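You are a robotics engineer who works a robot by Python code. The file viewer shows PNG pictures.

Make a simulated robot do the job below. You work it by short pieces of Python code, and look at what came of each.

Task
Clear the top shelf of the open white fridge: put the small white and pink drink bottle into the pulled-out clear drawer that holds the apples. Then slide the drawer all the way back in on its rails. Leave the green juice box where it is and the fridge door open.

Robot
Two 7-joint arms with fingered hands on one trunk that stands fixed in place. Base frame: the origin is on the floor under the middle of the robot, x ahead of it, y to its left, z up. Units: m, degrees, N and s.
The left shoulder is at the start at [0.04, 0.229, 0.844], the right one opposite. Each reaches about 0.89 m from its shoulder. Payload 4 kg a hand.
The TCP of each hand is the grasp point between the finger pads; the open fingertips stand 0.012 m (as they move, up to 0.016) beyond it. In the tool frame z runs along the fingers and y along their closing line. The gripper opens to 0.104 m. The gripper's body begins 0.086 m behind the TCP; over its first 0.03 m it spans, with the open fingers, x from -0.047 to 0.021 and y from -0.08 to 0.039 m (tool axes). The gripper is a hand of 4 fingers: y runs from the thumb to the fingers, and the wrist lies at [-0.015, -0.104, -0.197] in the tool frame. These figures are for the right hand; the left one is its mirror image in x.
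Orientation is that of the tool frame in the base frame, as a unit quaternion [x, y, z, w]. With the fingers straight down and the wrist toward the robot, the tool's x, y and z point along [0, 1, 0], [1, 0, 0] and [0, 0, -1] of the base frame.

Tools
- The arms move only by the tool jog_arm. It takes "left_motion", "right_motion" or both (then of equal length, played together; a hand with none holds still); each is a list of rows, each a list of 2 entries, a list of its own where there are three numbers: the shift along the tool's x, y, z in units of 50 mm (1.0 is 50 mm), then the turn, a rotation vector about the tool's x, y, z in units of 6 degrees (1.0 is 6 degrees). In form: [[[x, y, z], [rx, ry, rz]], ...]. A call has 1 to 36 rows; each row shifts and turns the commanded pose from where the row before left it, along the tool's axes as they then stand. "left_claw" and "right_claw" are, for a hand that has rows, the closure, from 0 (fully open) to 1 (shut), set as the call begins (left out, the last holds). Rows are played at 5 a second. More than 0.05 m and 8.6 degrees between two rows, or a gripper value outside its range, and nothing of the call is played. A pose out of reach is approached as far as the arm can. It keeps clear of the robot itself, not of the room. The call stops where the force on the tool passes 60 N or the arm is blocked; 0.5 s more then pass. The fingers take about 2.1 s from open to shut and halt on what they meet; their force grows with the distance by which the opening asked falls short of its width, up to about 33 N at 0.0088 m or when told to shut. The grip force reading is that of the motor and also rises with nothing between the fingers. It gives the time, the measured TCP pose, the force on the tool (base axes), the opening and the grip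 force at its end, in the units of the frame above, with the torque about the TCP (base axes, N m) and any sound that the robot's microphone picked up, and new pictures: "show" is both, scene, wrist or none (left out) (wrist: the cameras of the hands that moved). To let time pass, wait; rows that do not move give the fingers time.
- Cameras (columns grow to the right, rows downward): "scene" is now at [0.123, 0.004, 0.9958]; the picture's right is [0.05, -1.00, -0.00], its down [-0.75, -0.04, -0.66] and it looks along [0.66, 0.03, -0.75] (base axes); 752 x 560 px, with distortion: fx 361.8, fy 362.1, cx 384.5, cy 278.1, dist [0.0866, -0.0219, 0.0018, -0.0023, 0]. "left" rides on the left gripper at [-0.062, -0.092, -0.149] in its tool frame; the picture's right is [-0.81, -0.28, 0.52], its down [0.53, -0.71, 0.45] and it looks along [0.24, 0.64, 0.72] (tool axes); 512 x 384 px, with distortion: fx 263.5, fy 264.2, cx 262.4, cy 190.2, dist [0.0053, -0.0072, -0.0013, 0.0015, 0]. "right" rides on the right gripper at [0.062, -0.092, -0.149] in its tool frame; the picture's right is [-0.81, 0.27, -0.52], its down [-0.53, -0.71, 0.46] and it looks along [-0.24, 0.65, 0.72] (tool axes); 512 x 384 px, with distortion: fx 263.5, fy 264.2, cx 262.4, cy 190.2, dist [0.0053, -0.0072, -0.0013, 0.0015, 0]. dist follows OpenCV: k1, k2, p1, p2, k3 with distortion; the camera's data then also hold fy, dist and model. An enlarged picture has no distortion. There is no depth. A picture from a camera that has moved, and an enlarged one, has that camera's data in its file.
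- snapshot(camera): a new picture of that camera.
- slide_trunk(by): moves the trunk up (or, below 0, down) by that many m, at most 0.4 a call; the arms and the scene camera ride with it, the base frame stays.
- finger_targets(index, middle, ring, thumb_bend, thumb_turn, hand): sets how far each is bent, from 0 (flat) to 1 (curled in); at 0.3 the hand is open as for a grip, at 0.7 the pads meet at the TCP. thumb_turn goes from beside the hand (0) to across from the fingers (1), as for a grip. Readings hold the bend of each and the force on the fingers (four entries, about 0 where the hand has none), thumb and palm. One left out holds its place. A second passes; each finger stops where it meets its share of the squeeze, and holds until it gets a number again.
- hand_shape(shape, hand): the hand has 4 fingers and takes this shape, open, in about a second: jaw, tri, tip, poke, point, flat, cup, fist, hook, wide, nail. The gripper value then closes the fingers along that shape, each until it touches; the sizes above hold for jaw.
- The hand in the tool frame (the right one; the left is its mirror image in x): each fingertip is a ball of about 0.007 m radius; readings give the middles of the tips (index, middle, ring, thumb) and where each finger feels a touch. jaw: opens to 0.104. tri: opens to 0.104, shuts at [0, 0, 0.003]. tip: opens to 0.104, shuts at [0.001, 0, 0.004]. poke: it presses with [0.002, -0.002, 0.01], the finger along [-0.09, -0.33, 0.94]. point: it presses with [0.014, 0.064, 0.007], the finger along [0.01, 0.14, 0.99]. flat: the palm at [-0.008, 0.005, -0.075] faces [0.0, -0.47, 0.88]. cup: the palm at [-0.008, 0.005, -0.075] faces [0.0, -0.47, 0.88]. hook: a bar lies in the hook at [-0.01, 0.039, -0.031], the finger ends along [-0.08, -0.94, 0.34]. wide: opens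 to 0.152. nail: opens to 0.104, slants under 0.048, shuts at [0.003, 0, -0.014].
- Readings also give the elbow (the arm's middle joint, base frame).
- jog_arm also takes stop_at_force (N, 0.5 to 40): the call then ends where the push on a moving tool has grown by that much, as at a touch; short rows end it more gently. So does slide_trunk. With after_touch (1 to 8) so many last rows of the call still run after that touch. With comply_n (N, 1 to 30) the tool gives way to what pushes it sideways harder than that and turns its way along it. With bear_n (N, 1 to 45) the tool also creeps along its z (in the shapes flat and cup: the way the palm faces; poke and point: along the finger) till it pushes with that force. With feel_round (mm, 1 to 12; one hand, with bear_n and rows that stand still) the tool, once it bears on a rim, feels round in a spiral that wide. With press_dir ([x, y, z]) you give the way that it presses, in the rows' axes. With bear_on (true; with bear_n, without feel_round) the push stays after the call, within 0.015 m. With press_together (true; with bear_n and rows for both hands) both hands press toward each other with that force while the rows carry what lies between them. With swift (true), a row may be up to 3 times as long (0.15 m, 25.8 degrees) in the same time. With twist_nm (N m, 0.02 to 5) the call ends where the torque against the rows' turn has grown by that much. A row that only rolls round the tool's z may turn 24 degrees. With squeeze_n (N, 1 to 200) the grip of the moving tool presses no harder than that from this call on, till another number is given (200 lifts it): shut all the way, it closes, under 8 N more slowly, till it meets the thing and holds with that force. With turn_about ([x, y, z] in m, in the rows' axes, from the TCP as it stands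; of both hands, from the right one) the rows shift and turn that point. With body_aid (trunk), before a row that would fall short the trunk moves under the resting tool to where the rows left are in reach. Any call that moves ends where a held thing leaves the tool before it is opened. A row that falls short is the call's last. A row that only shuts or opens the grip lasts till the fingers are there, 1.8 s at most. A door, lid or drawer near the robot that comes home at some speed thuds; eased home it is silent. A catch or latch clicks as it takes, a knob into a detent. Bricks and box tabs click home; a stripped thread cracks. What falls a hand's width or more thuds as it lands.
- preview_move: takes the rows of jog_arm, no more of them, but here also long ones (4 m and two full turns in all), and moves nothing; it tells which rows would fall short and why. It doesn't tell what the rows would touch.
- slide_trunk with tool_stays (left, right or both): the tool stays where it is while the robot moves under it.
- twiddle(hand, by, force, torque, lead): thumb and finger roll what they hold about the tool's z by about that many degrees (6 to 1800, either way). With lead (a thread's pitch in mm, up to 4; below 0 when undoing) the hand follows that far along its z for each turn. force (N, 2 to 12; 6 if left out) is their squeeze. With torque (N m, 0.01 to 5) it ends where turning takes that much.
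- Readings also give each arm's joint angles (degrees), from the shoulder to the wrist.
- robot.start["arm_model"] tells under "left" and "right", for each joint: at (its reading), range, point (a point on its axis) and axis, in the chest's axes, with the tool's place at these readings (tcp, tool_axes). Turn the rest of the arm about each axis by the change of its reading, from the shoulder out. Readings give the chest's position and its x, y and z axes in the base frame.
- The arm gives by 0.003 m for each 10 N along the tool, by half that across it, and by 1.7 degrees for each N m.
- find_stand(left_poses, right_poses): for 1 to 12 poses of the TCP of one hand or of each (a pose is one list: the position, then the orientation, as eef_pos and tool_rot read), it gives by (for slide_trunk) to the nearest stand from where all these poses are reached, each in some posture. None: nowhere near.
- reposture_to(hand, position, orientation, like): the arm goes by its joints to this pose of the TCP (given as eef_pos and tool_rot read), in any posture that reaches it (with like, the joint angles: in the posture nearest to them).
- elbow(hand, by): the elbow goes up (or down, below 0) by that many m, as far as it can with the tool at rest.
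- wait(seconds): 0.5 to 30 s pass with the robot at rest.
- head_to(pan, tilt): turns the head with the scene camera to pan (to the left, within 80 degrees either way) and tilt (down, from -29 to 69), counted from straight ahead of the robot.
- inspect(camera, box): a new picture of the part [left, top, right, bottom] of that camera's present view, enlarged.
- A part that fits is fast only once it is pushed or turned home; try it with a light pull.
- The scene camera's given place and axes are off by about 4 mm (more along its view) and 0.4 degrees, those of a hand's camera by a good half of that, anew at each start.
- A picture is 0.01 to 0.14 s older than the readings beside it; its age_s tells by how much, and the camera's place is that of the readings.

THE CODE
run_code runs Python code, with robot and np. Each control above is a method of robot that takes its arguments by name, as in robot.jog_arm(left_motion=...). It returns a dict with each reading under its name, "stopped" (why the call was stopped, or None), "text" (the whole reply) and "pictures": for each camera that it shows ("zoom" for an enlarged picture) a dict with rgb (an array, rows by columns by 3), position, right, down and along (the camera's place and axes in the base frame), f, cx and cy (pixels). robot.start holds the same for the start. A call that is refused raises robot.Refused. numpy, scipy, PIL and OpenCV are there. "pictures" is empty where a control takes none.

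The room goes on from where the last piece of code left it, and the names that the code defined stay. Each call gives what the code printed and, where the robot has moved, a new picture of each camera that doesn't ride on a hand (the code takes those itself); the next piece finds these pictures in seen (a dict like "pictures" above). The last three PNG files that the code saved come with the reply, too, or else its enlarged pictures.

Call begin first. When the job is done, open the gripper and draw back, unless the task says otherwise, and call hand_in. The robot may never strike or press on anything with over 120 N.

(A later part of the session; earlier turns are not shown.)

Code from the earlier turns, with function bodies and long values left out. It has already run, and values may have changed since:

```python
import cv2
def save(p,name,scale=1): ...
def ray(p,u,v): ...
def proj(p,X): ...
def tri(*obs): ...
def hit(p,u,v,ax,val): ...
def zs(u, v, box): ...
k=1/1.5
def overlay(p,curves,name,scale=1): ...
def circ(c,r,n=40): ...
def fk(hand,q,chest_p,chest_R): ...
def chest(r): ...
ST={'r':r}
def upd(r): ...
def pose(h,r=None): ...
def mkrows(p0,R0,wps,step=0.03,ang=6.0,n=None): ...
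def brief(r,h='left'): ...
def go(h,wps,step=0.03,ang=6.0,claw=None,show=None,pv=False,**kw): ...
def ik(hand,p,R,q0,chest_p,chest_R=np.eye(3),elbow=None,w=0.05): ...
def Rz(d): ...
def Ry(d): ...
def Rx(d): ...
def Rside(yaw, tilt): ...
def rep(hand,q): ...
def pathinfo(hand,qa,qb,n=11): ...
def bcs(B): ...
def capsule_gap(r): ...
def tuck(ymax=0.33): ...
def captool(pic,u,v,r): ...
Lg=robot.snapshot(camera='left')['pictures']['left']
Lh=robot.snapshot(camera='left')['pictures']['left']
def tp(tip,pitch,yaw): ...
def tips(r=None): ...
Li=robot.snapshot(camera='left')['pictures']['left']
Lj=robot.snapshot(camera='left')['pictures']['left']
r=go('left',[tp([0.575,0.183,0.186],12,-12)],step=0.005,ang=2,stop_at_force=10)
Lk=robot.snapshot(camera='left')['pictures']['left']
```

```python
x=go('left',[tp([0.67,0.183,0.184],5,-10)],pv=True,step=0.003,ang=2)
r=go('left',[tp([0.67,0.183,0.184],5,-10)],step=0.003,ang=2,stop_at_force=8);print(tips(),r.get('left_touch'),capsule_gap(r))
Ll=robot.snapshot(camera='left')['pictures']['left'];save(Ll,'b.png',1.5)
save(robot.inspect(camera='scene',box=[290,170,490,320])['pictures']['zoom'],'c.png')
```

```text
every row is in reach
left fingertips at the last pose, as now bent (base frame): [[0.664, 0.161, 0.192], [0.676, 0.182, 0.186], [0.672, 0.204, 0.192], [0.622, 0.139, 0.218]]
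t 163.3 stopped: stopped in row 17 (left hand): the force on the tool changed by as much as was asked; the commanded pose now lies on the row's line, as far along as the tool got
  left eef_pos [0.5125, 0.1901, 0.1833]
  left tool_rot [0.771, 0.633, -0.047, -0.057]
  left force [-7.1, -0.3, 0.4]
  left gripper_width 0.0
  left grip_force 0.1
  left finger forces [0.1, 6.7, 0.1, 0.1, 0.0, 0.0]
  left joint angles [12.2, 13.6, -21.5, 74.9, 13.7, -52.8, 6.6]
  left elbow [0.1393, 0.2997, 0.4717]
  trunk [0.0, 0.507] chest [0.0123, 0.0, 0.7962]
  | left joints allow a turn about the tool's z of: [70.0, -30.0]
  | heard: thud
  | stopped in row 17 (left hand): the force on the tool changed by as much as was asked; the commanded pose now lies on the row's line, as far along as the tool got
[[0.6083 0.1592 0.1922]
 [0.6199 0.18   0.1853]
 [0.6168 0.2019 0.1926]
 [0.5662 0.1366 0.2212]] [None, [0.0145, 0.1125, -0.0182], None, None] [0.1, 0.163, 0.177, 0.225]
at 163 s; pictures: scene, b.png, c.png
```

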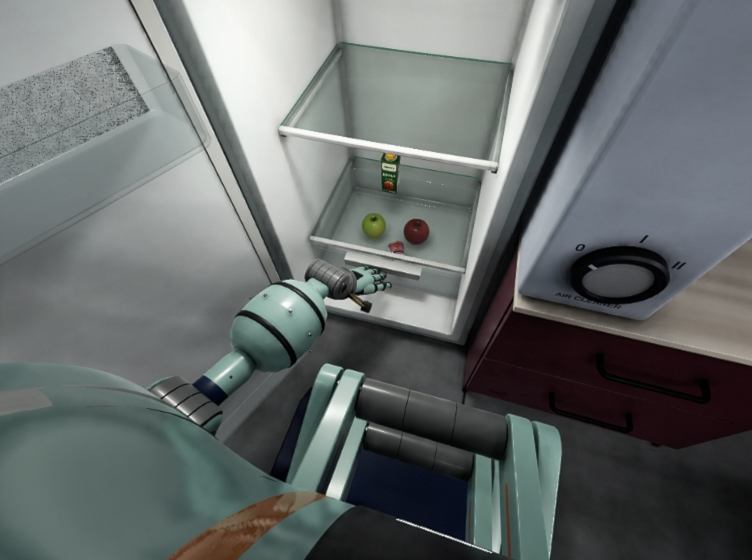

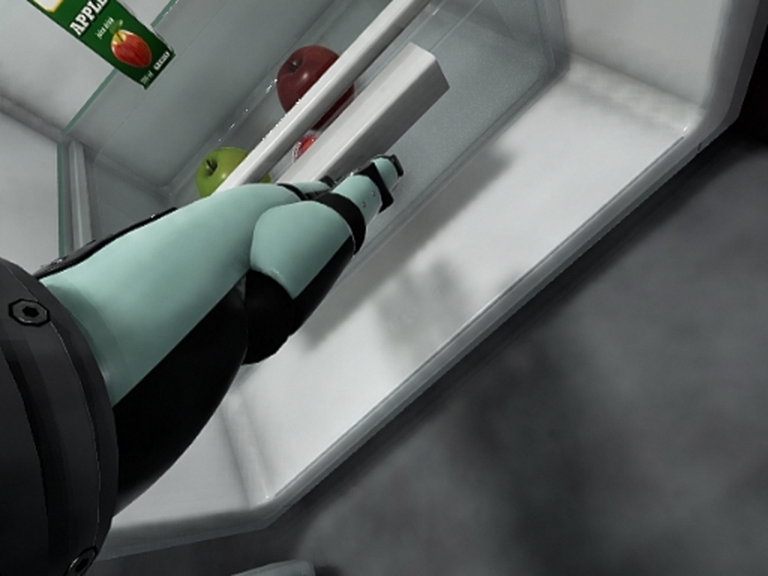

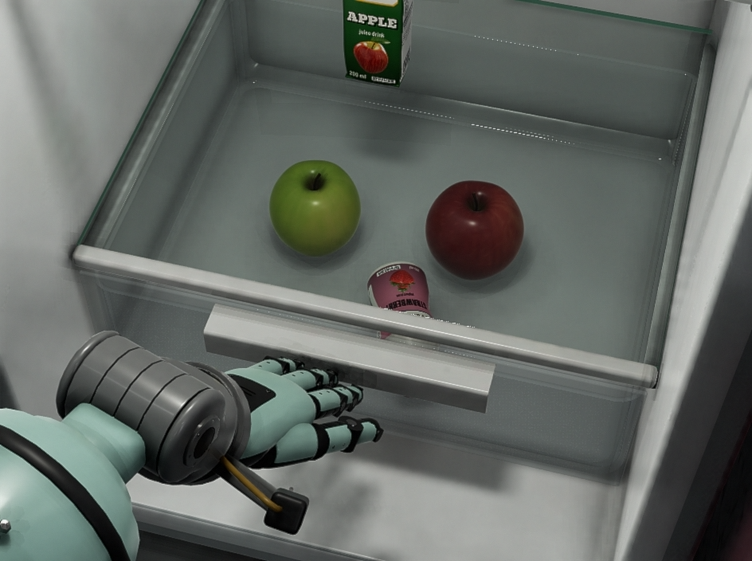

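```python
box=[290,170,490,320]
A=robot.inspect(camera='scene',box=box)['pictures']['zoom']
p,R=pose('left')
r=go('left',[(p+[0.005,0,0],R)],step=0.001,stop_at_force=6);print(tips()[1])
Bp=robot.inspect(camera='scene',box=box)['pictures']['zoom']
p,R=pose('left')
r=go('left',[(p+[-0.03,0,0],R)],step=0.005)
C=robot.inspect(camera='scene',box=box)['pictures']['zoom']
def shift(a,b,x0,y0,x1,y1):
    g=lambda im:cv2.cvtColor(im['rgb'],cv2.COLOR_RGB2GRAY).astype(np.float32)[y0:y1,x0:x1]
    return np.round(cv2.phaseCorrelate(g(a),g(b))[0],2)
for nm,b_ in (('pressed',Bp),('released',C)): print(nm,'handle',shift(A,b_,440,362,520,430),'shelf',shift(A,b_,600,340,690,410))
```

```text
t 164.7 stopped: stopped in row 4 (left hand): the force on the tool changed by as much as was asked; the commanded pose now lies on the row's line, as far along as the tool got
  left eef_pos [0.5104, 0.1906, 0.1817]
  left tool_rot [0.772, 0.631, -0.049, -0.059]
  left force [-3.7, -0.2, -0.8]
  left gripper_width 0.0
  left grip_force 0.0
  left finger forces [0.0, 4.4, 0.1, 0.0, 0.0, 0.0]
  left joint angles [12.1, 13.7, -21.5, 75.1, 14.0, -53.2, 6.4]
  left elbow [0.142, 0.2994, 0.4728]
  trunk [0.0, 0.507] chest [0.0121, 0.0, 0.7963]
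  | left joints allow a turn about the tool's z of: [70.0, -30.0]
  | stopped in row 4 (left hand): the force on the tool changed by as much as was asked; the commanded pose now lies on the row's line, as far along as the tool got
[0.6194 0.1793 0.1866]
t 166.4 stopped: None
  left eef_pos [0.4828, 0.192, 0.185]
  left tool_rot [0.768, 0.636, -0.045, -0.058]
  left force [0.2, -0.1, -0.2]
  left gripper_width 0.0
  left grip_force 0.0
  left finger forces [0.1, 0.0, 0.0, 0.0, 0.0, 0.0]
  left joint angles [7.1, 14.9, -20.9, 81.6, 12.0, -54.3, 8.5]
  left elbow [0.1082, 0.3059, 0.4667]
  trunk [0.0, 0.507] chest [0.0122, 0.0, 0.7963]
  | left joints allow a turn about the tool's z of: [90.0, -30.0]
pressed handle [0.   0.06] shelf [0.01 0.06]
released handle [-0.02  0.07] shelf [-0.03 -0.01]
at 166 s; pictures: scene, 185_zoom.png, 187_zoom.png, 189_zoom.png
```

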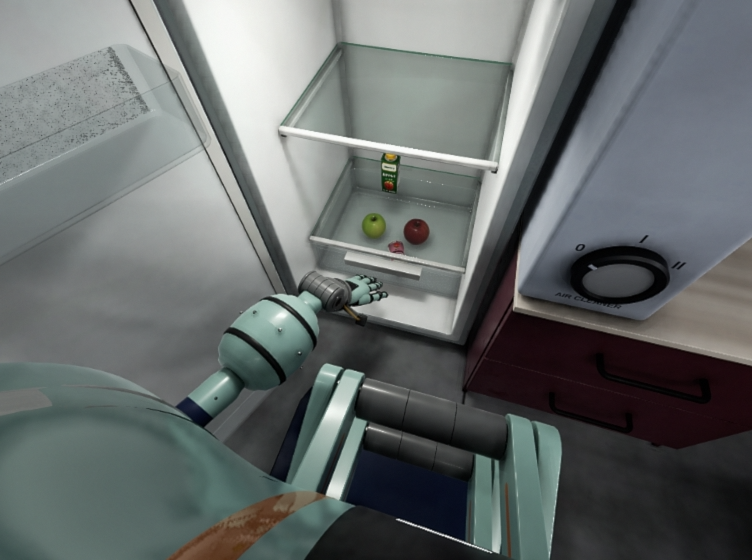

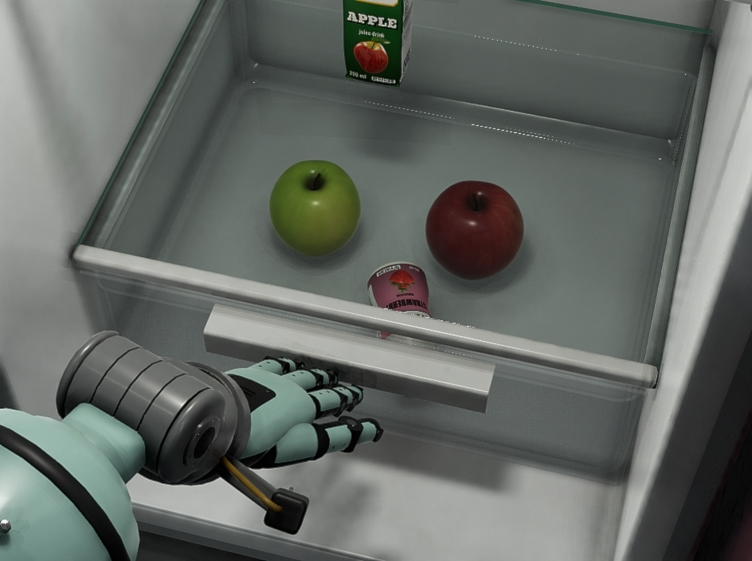

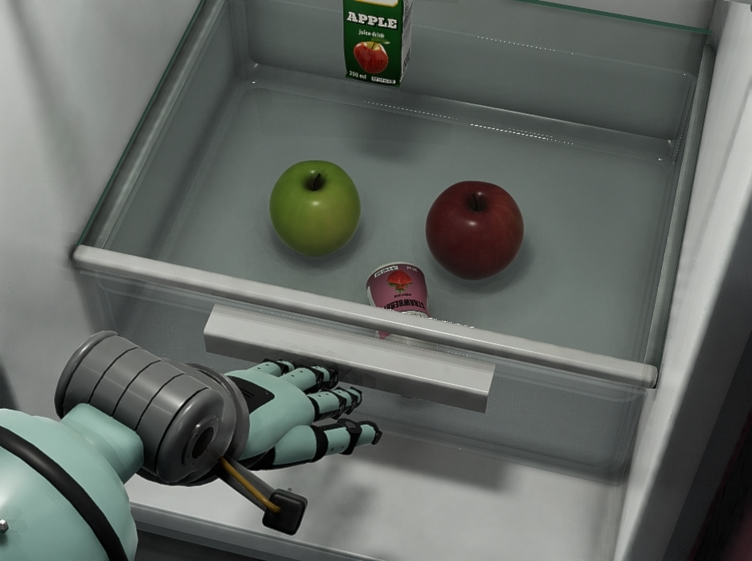

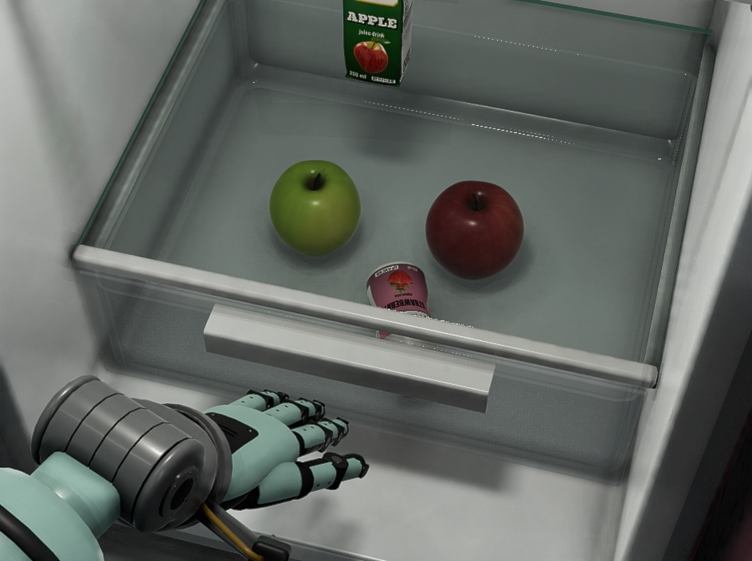

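```python
r=go('left',[tp([0.53,0.185,0.22],14,-18)],step=0.012,ang=3);print(capsule_gap(r))
Lm=robot.snapshot(camera='left')['pictures']['left'];save(Lm,'a.png',1.5)
r=go('left',[tp([0.46,0.19,0.27],24,-25)],step=0.012,ang=3);print(capsule_gap(r))
r=upd(robot.hand_shape(shape='jaw',hand='left'));brief(r)
r=upd(robot.head_to(pan=12,tilt=46))
F1=robot.snapshot(camera='scene')['pictures']['scene']
r=upd(robot.wait(seconds=4))
F2=robot.snapshot(camera='scene')['pictures']['scene']
print('juice',proj(F2,[[0.8851,0.2123,0.3399]]),'door',proj(F2,[[0.4439,0.3956,0.6853],[0.4146,0.307,0.6776]]))
save(robot.inspect(camera='scene',box=[270,200,480,357])['pictures']['zoom'],'c.png')
save(robot.inspect(camera='scene',box=[250,10,560,240])['pictures']['zoom'],'b.png')
```

```text
t 168.0 stopped: None
  left eef_pos [0.4267, 0.2048, 0.2305]
  left tool_rot [0.805, 0.581, -0.071, -0.097]
  left force [-0.6, -0.1, -0.3]
  left gripper_width 0.0
  left grip_force 0.0
  left finger forces [0.1, 0.1, 0.0, 0.1, 0.0, 0.0]
  left joint angles [1.9, 22.1, -21.4, 97.8, 19.2, -67.3, 4.7]
  left elbow [0.0787, 0.3483, 0.4766]
  trunk [0.0, 0.507] chest [0.0122, 0.0, 0.7963]
  | left joints allow a turn about the tool's z of: [140.0, -40.0]
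[0.087, 0.15, 0.151, 0.167]
t 169.9 stopped: None
  left eef_pos [0.3662, 0.2225, 0.2968]
  left tool_rot [0.824, 0.527, -0.113, -0.175]
  left force [-0.4, -0.4, 0.1]
  left gripper_width 0.0
  left grip_force 0.1
  left finger forces [0.0, 0.0, 0.0, 0.0, 0.0, 0.1]
  left joint angles [0.5, 28.9, -21.2, 113.3, 26.2, -87.5, 4.4]
  left elbow [0.0706, 0.3887, 0.4878]
  trunk [0.0, 0.507] chest [0.0123, 0.0, 0.7963]
  | left joints allow a turn about the tool's z of: [200.0, -50.0]
[0.068, 0.131, 0.104, 0.099]
t 170.8 stopped: None
  left eef_pos [0.3663, 0.2223, 0.2965]
  left tool_rot [0.825, 0.526, -0.113, -0.175]
  left force [-0.5, 0.5, 0.2]
  left gripper_width 0.0969
  left grip_force 0.2
  left finger forces [0.1, 0.0, 0.0, 0.0, 0.0, 0.1]
  left joint angles [0.5, 28.8, -21.2, 113.2, 26.2, -87.5, 4.4]
  left elbow [0.0678, 0.3864, 0.4902]
  trunk [0.0, 0.507] chest [0.0122, 0.0, 0.7963]
juice [[373.35758431 221.63020016]] door [[139.15186637 194.39413802]
 [196.09559819 223.76186478]]
at 177 s; pictures: scene, a.png, c.png, b.png
```

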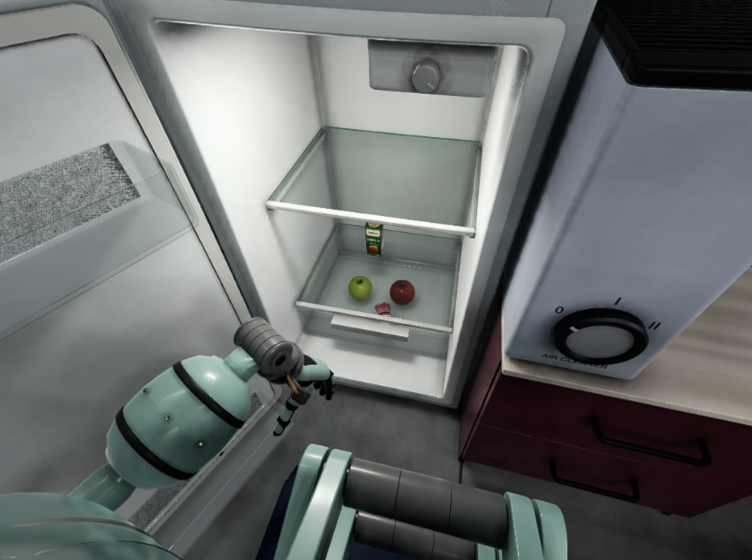

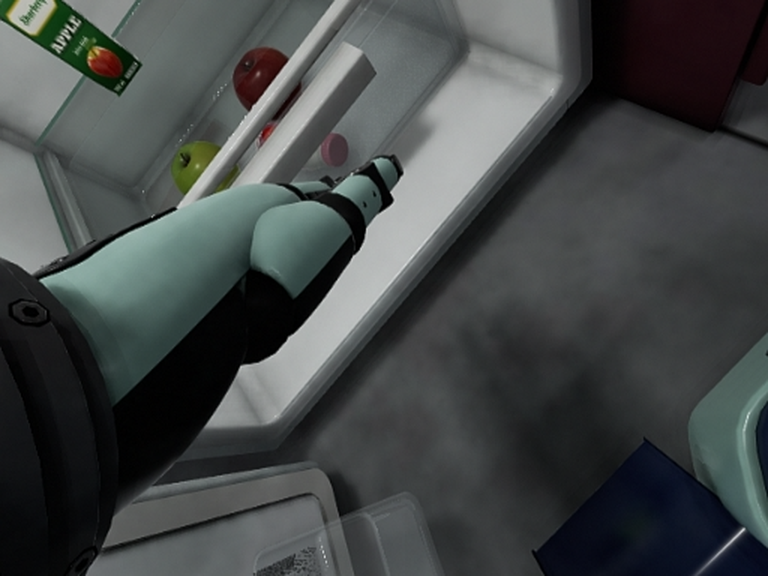

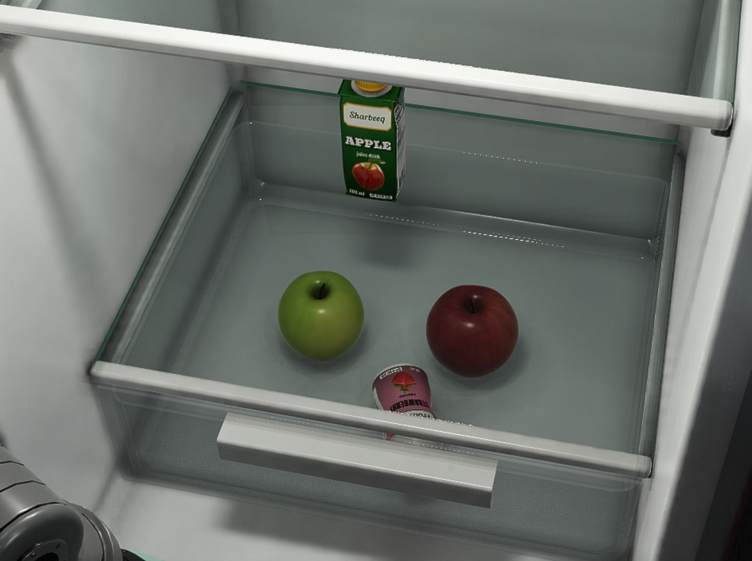

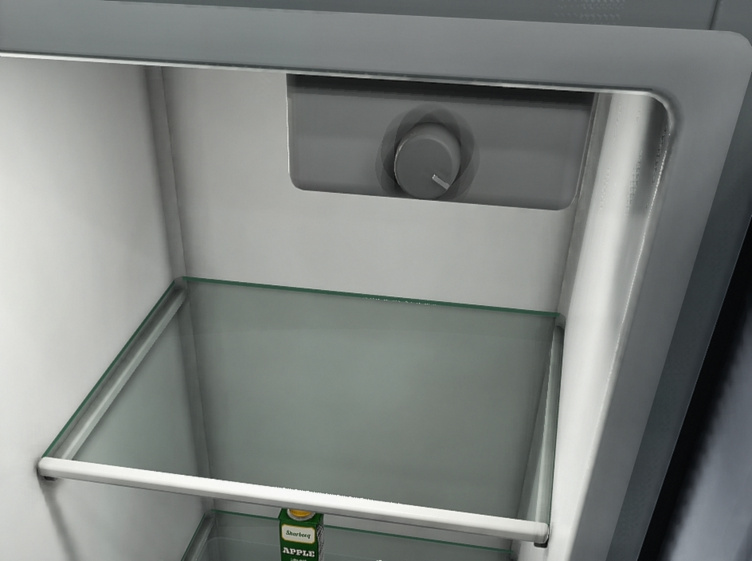

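Request:
hand_in()

```text
Handed in.
```

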